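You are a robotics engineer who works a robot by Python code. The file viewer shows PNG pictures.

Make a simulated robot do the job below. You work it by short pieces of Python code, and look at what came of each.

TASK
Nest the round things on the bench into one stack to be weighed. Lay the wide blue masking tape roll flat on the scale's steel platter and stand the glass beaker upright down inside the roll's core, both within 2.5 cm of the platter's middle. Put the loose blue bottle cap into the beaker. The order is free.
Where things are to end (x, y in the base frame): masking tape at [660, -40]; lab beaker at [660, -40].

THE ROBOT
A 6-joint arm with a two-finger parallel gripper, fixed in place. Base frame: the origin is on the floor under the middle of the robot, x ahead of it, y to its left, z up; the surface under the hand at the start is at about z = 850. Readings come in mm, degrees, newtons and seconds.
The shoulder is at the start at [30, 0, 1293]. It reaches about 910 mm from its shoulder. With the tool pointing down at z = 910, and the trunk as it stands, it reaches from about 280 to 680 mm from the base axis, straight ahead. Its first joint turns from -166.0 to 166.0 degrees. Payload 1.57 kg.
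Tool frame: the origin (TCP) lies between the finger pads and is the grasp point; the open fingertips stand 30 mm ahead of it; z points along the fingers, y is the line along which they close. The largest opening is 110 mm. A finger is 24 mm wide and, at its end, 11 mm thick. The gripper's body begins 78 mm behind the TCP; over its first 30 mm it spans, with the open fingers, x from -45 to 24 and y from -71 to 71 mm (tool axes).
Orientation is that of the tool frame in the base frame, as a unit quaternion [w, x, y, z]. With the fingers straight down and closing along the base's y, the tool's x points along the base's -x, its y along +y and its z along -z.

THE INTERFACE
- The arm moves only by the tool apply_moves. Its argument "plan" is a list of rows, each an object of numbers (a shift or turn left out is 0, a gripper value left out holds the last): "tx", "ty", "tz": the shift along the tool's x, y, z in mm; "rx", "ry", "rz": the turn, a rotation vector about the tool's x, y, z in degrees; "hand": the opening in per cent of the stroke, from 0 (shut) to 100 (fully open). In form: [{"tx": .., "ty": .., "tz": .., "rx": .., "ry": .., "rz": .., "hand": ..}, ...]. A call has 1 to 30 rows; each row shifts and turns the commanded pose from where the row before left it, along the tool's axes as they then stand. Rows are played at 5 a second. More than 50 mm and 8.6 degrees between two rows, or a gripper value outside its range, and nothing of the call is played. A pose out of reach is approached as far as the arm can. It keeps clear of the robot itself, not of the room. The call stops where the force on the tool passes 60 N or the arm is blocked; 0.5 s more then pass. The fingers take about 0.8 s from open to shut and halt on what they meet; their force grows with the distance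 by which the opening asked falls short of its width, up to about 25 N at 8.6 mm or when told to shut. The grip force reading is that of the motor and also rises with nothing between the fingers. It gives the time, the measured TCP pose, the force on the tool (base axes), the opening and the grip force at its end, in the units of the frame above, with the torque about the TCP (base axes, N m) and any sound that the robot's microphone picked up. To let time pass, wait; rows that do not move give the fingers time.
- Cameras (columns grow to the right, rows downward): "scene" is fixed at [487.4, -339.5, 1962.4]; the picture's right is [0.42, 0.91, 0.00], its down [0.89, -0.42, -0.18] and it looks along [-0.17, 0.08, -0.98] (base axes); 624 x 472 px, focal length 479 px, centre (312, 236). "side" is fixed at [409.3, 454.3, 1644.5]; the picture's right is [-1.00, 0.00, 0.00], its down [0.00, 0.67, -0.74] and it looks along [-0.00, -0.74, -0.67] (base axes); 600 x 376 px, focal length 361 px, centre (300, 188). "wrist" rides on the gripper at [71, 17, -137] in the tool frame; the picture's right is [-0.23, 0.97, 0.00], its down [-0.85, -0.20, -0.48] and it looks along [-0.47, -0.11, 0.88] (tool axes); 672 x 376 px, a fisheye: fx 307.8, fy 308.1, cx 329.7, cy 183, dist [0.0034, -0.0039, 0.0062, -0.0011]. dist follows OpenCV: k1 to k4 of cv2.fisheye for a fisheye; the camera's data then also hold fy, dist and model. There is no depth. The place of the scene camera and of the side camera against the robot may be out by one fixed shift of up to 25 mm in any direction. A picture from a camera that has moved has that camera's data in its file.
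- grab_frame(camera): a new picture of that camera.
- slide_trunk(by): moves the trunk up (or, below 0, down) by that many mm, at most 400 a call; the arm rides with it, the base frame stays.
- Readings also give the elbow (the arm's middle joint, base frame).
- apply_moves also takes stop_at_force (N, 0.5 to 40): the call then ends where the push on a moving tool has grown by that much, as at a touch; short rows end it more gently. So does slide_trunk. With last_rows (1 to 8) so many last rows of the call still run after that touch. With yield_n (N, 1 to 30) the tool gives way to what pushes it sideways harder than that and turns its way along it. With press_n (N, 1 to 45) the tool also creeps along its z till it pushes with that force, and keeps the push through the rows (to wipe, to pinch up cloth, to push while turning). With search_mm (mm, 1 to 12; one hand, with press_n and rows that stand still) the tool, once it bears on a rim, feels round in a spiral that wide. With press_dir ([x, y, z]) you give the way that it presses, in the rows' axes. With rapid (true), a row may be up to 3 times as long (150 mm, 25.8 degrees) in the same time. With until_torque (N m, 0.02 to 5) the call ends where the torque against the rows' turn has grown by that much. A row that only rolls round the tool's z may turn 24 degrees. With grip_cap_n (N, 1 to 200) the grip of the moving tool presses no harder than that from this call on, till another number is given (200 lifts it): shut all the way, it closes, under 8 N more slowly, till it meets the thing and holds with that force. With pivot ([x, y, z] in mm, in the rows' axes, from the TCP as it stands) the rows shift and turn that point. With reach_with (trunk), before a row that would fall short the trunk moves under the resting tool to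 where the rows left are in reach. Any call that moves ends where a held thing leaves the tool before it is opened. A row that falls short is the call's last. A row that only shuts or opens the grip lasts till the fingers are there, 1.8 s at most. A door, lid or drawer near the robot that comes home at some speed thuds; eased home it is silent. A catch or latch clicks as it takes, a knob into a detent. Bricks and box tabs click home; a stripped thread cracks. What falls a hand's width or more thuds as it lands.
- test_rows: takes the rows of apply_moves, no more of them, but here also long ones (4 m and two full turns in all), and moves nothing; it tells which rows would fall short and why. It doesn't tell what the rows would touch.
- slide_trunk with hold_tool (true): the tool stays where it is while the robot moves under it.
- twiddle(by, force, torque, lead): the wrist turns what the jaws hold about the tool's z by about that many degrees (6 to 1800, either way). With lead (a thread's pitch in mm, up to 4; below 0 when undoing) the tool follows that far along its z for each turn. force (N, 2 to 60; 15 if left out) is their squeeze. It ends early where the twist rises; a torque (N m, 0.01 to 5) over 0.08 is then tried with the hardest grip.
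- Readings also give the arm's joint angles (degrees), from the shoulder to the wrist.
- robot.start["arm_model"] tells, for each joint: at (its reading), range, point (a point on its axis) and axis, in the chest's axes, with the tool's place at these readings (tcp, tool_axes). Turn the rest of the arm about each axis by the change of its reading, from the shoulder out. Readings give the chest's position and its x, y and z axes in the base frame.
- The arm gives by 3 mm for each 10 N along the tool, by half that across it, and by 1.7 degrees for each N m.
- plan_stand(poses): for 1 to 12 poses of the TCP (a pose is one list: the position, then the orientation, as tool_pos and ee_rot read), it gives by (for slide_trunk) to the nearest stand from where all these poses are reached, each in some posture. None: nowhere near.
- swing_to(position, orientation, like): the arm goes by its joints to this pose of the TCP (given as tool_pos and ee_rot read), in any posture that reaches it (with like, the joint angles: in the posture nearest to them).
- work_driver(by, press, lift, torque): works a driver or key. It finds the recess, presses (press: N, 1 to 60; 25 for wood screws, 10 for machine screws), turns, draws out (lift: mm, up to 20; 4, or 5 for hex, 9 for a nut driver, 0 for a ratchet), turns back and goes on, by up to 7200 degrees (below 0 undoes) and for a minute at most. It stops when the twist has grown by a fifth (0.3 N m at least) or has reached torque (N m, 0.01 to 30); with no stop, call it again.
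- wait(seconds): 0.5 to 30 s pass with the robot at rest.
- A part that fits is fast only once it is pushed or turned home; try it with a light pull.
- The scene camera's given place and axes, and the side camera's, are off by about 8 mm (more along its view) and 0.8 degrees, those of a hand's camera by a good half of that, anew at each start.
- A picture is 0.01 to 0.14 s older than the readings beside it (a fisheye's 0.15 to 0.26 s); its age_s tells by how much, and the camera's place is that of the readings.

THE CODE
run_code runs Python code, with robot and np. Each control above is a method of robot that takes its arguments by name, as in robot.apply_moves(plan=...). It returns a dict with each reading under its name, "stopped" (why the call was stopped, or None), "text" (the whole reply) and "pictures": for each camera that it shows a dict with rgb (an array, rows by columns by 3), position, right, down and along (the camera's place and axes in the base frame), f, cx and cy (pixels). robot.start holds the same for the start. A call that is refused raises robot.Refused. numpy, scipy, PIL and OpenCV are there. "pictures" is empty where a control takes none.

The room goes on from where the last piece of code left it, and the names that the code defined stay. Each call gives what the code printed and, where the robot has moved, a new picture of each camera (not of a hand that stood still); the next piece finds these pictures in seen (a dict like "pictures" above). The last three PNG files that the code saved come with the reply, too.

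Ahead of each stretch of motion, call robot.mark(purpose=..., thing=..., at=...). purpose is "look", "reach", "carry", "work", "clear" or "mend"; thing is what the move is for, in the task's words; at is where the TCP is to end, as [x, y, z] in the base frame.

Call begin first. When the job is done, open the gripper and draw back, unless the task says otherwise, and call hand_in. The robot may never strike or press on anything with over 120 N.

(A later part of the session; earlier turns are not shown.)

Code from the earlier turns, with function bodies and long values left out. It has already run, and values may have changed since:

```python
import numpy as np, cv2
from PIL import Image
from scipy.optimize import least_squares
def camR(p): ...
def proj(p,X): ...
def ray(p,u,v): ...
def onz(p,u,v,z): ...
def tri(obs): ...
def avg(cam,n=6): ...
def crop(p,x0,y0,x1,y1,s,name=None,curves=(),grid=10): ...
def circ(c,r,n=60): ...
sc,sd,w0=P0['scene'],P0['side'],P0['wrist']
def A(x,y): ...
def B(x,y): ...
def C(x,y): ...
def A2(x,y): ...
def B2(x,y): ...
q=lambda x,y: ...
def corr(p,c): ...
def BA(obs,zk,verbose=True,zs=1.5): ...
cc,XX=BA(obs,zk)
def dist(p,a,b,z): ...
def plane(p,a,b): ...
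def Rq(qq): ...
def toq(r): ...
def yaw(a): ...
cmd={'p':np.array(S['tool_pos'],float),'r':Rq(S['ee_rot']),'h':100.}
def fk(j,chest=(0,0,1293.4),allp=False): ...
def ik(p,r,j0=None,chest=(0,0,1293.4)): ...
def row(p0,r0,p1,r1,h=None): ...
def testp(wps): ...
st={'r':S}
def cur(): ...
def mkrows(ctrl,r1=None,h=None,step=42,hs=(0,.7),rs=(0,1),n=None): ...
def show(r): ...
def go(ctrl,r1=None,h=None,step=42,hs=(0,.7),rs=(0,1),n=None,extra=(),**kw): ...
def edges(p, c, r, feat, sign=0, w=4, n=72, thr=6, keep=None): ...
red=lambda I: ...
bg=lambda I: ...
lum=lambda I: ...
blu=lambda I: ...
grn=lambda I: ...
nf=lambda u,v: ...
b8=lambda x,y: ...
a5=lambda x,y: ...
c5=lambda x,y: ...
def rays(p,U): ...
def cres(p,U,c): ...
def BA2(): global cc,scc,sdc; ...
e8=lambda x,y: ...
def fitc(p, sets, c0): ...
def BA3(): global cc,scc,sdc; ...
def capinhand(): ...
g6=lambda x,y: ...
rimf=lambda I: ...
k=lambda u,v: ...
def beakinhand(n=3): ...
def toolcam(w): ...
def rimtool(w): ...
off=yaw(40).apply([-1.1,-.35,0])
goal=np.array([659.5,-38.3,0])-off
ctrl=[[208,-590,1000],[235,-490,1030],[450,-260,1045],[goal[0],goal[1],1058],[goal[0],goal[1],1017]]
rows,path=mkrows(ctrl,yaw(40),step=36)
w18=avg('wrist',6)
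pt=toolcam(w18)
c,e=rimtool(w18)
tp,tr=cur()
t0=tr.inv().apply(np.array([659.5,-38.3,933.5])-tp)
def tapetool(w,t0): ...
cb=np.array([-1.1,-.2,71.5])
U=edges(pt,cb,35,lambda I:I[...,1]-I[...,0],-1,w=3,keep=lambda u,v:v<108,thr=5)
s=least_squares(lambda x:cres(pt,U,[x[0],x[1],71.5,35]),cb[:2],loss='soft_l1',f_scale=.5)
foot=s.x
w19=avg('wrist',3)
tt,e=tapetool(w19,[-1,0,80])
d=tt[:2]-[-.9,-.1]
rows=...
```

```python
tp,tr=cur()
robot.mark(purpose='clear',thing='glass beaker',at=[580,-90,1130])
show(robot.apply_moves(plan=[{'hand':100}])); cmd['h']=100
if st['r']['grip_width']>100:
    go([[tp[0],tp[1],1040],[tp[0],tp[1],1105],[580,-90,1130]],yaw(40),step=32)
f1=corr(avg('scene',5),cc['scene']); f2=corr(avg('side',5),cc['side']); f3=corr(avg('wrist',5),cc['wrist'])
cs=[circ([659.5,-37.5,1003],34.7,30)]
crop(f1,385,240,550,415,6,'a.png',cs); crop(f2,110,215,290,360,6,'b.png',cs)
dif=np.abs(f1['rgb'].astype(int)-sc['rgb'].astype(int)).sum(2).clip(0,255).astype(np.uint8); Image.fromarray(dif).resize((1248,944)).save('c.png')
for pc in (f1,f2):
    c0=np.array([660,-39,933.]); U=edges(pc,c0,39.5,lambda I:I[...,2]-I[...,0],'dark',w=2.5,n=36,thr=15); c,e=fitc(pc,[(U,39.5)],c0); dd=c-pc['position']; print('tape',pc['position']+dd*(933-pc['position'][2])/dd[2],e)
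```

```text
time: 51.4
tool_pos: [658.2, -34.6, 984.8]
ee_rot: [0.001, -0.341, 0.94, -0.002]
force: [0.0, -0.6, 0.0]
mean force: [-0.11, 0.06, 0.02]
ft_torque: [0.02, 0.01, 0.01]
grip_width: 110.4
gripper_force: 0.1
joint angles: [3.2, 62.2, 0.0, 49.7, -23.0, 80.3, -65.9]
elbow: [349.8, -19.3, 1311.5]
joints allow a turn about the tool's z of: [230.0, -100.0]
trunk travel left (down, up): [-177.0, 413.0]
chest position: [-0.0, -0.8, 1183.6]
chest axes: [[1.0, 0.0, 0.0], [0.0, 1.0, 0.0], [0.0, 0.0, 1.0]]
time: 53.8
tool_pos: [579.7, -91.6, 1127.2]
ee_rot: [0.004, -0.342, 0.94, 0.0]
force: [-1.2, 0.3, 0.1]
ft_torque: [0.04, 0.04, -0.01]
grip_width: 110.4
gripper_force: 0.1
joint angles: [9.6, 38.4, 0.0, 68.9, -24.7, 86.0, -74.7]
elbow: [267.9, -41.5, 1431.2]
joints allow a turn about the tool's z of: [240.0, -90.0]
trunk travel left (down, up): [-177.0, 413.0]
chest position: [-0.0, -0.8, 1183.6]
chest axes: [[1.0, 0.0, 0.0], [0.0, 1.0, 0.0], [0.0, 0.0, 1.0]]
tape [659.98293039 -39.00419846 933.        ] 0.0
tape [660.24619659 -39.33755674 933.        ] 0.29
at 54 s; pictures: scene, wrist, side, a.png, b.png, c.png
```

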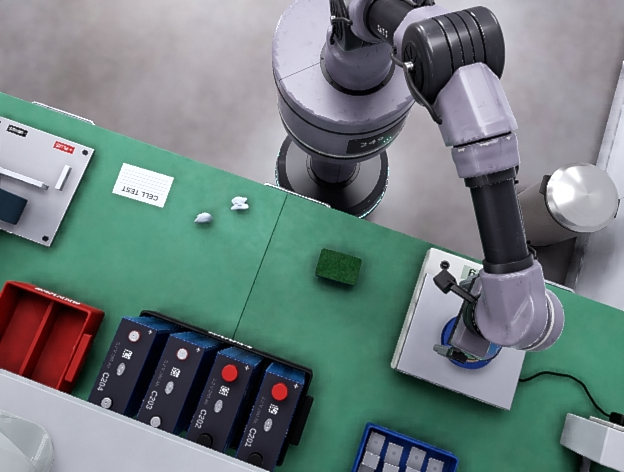

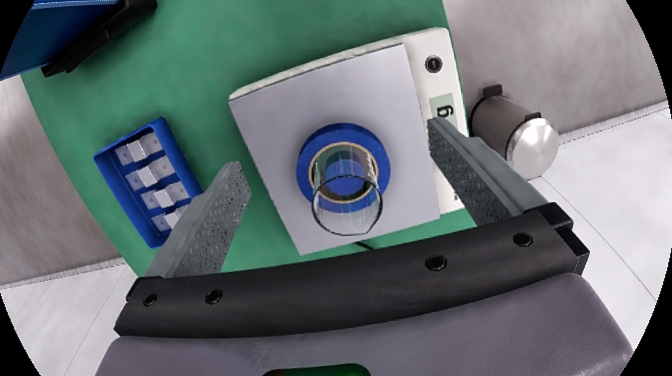

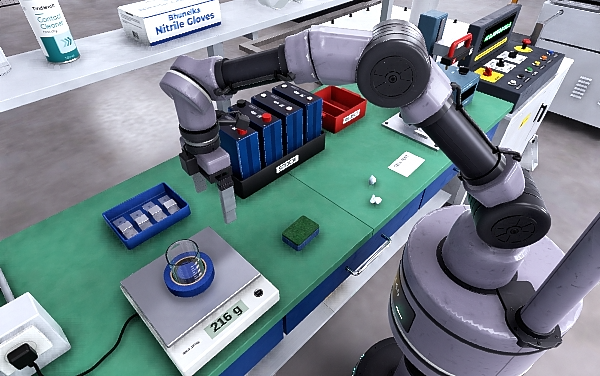

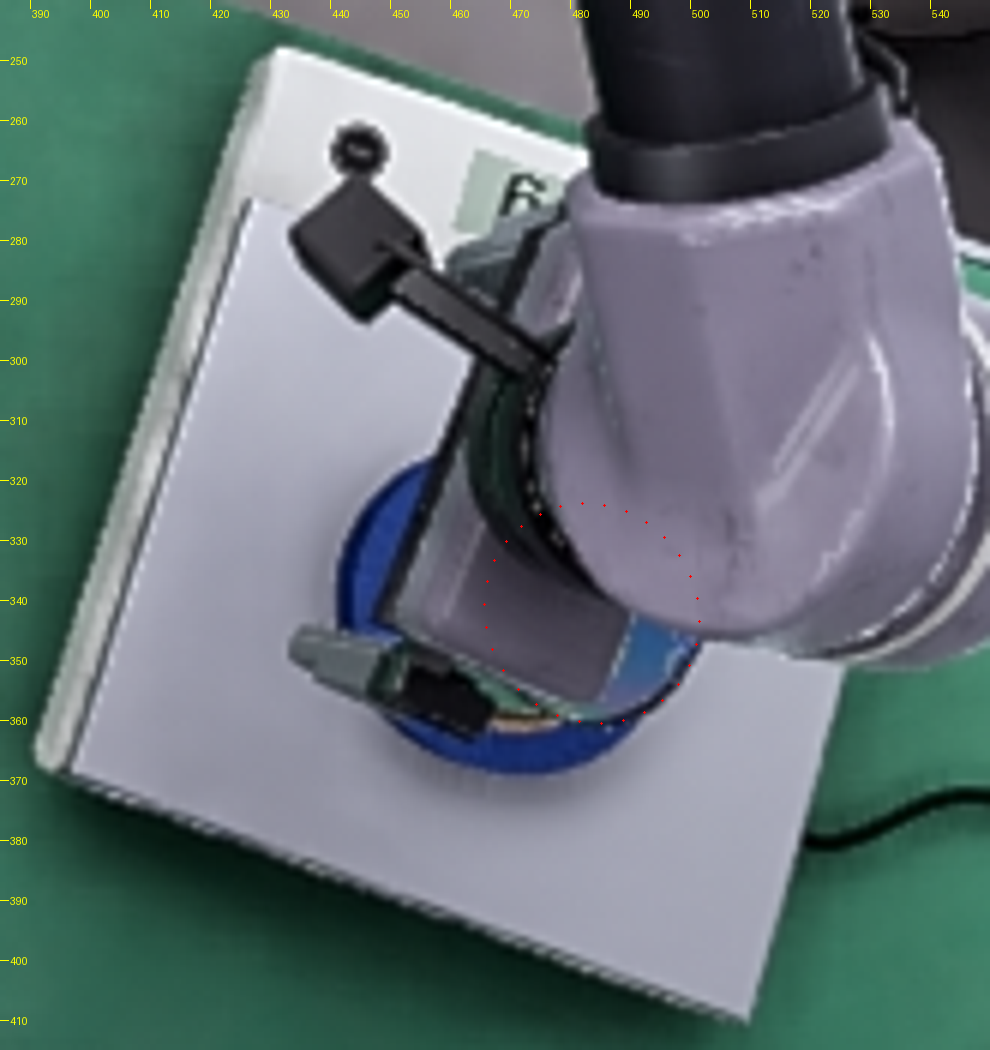

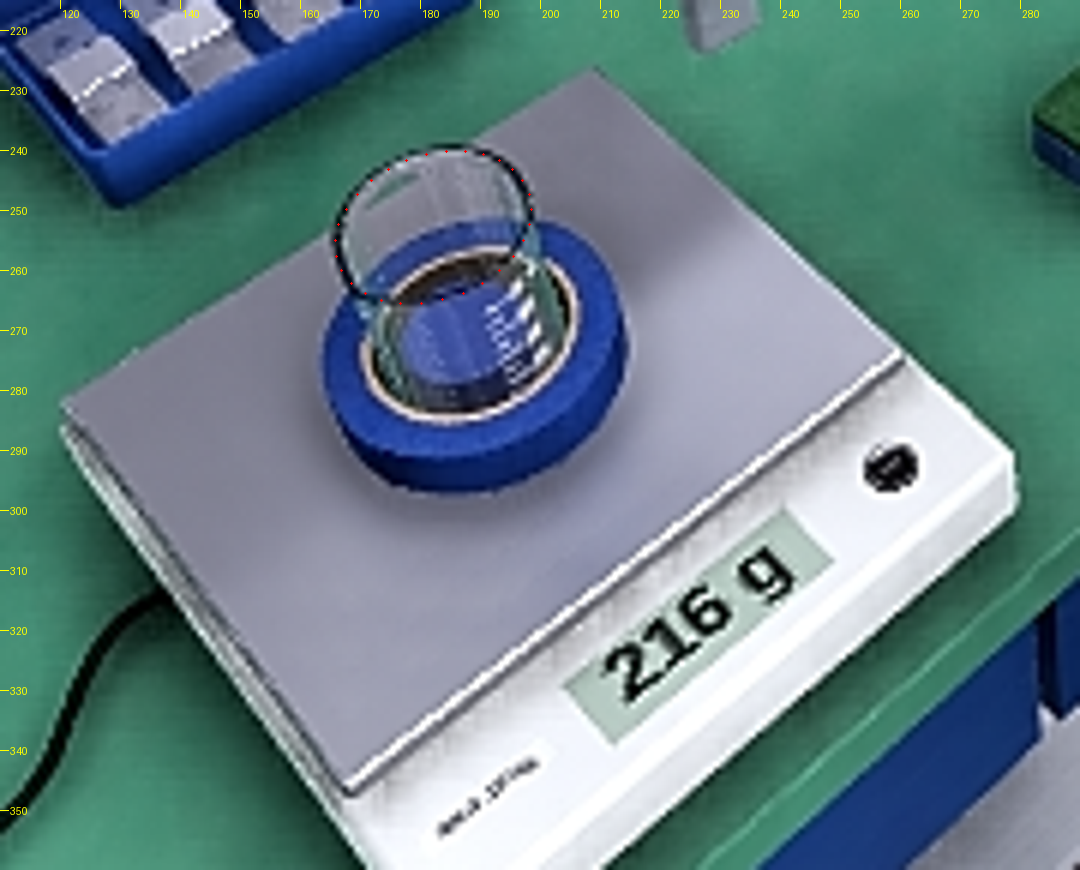

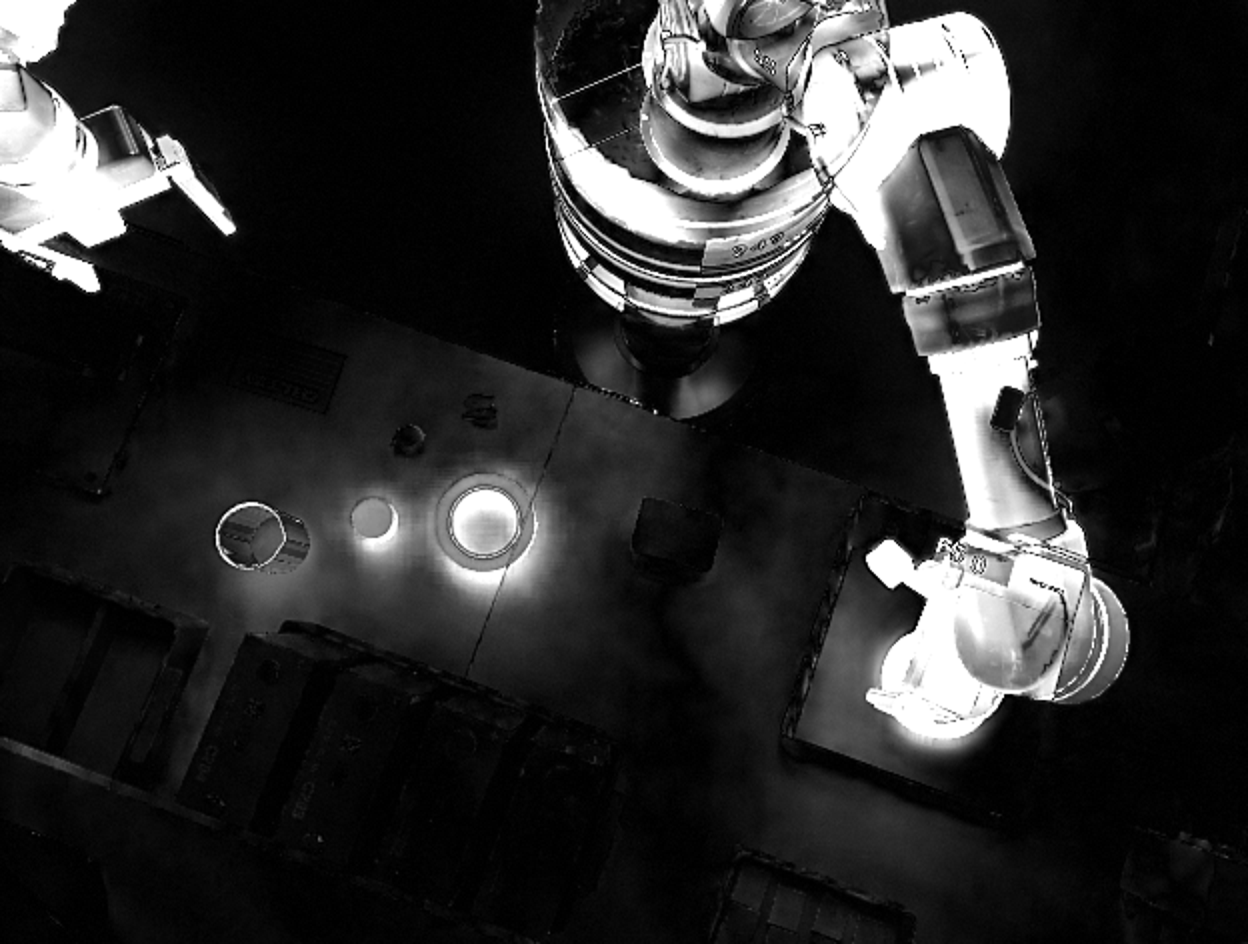

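Request:
hand_in()

```text
Handed in.
```

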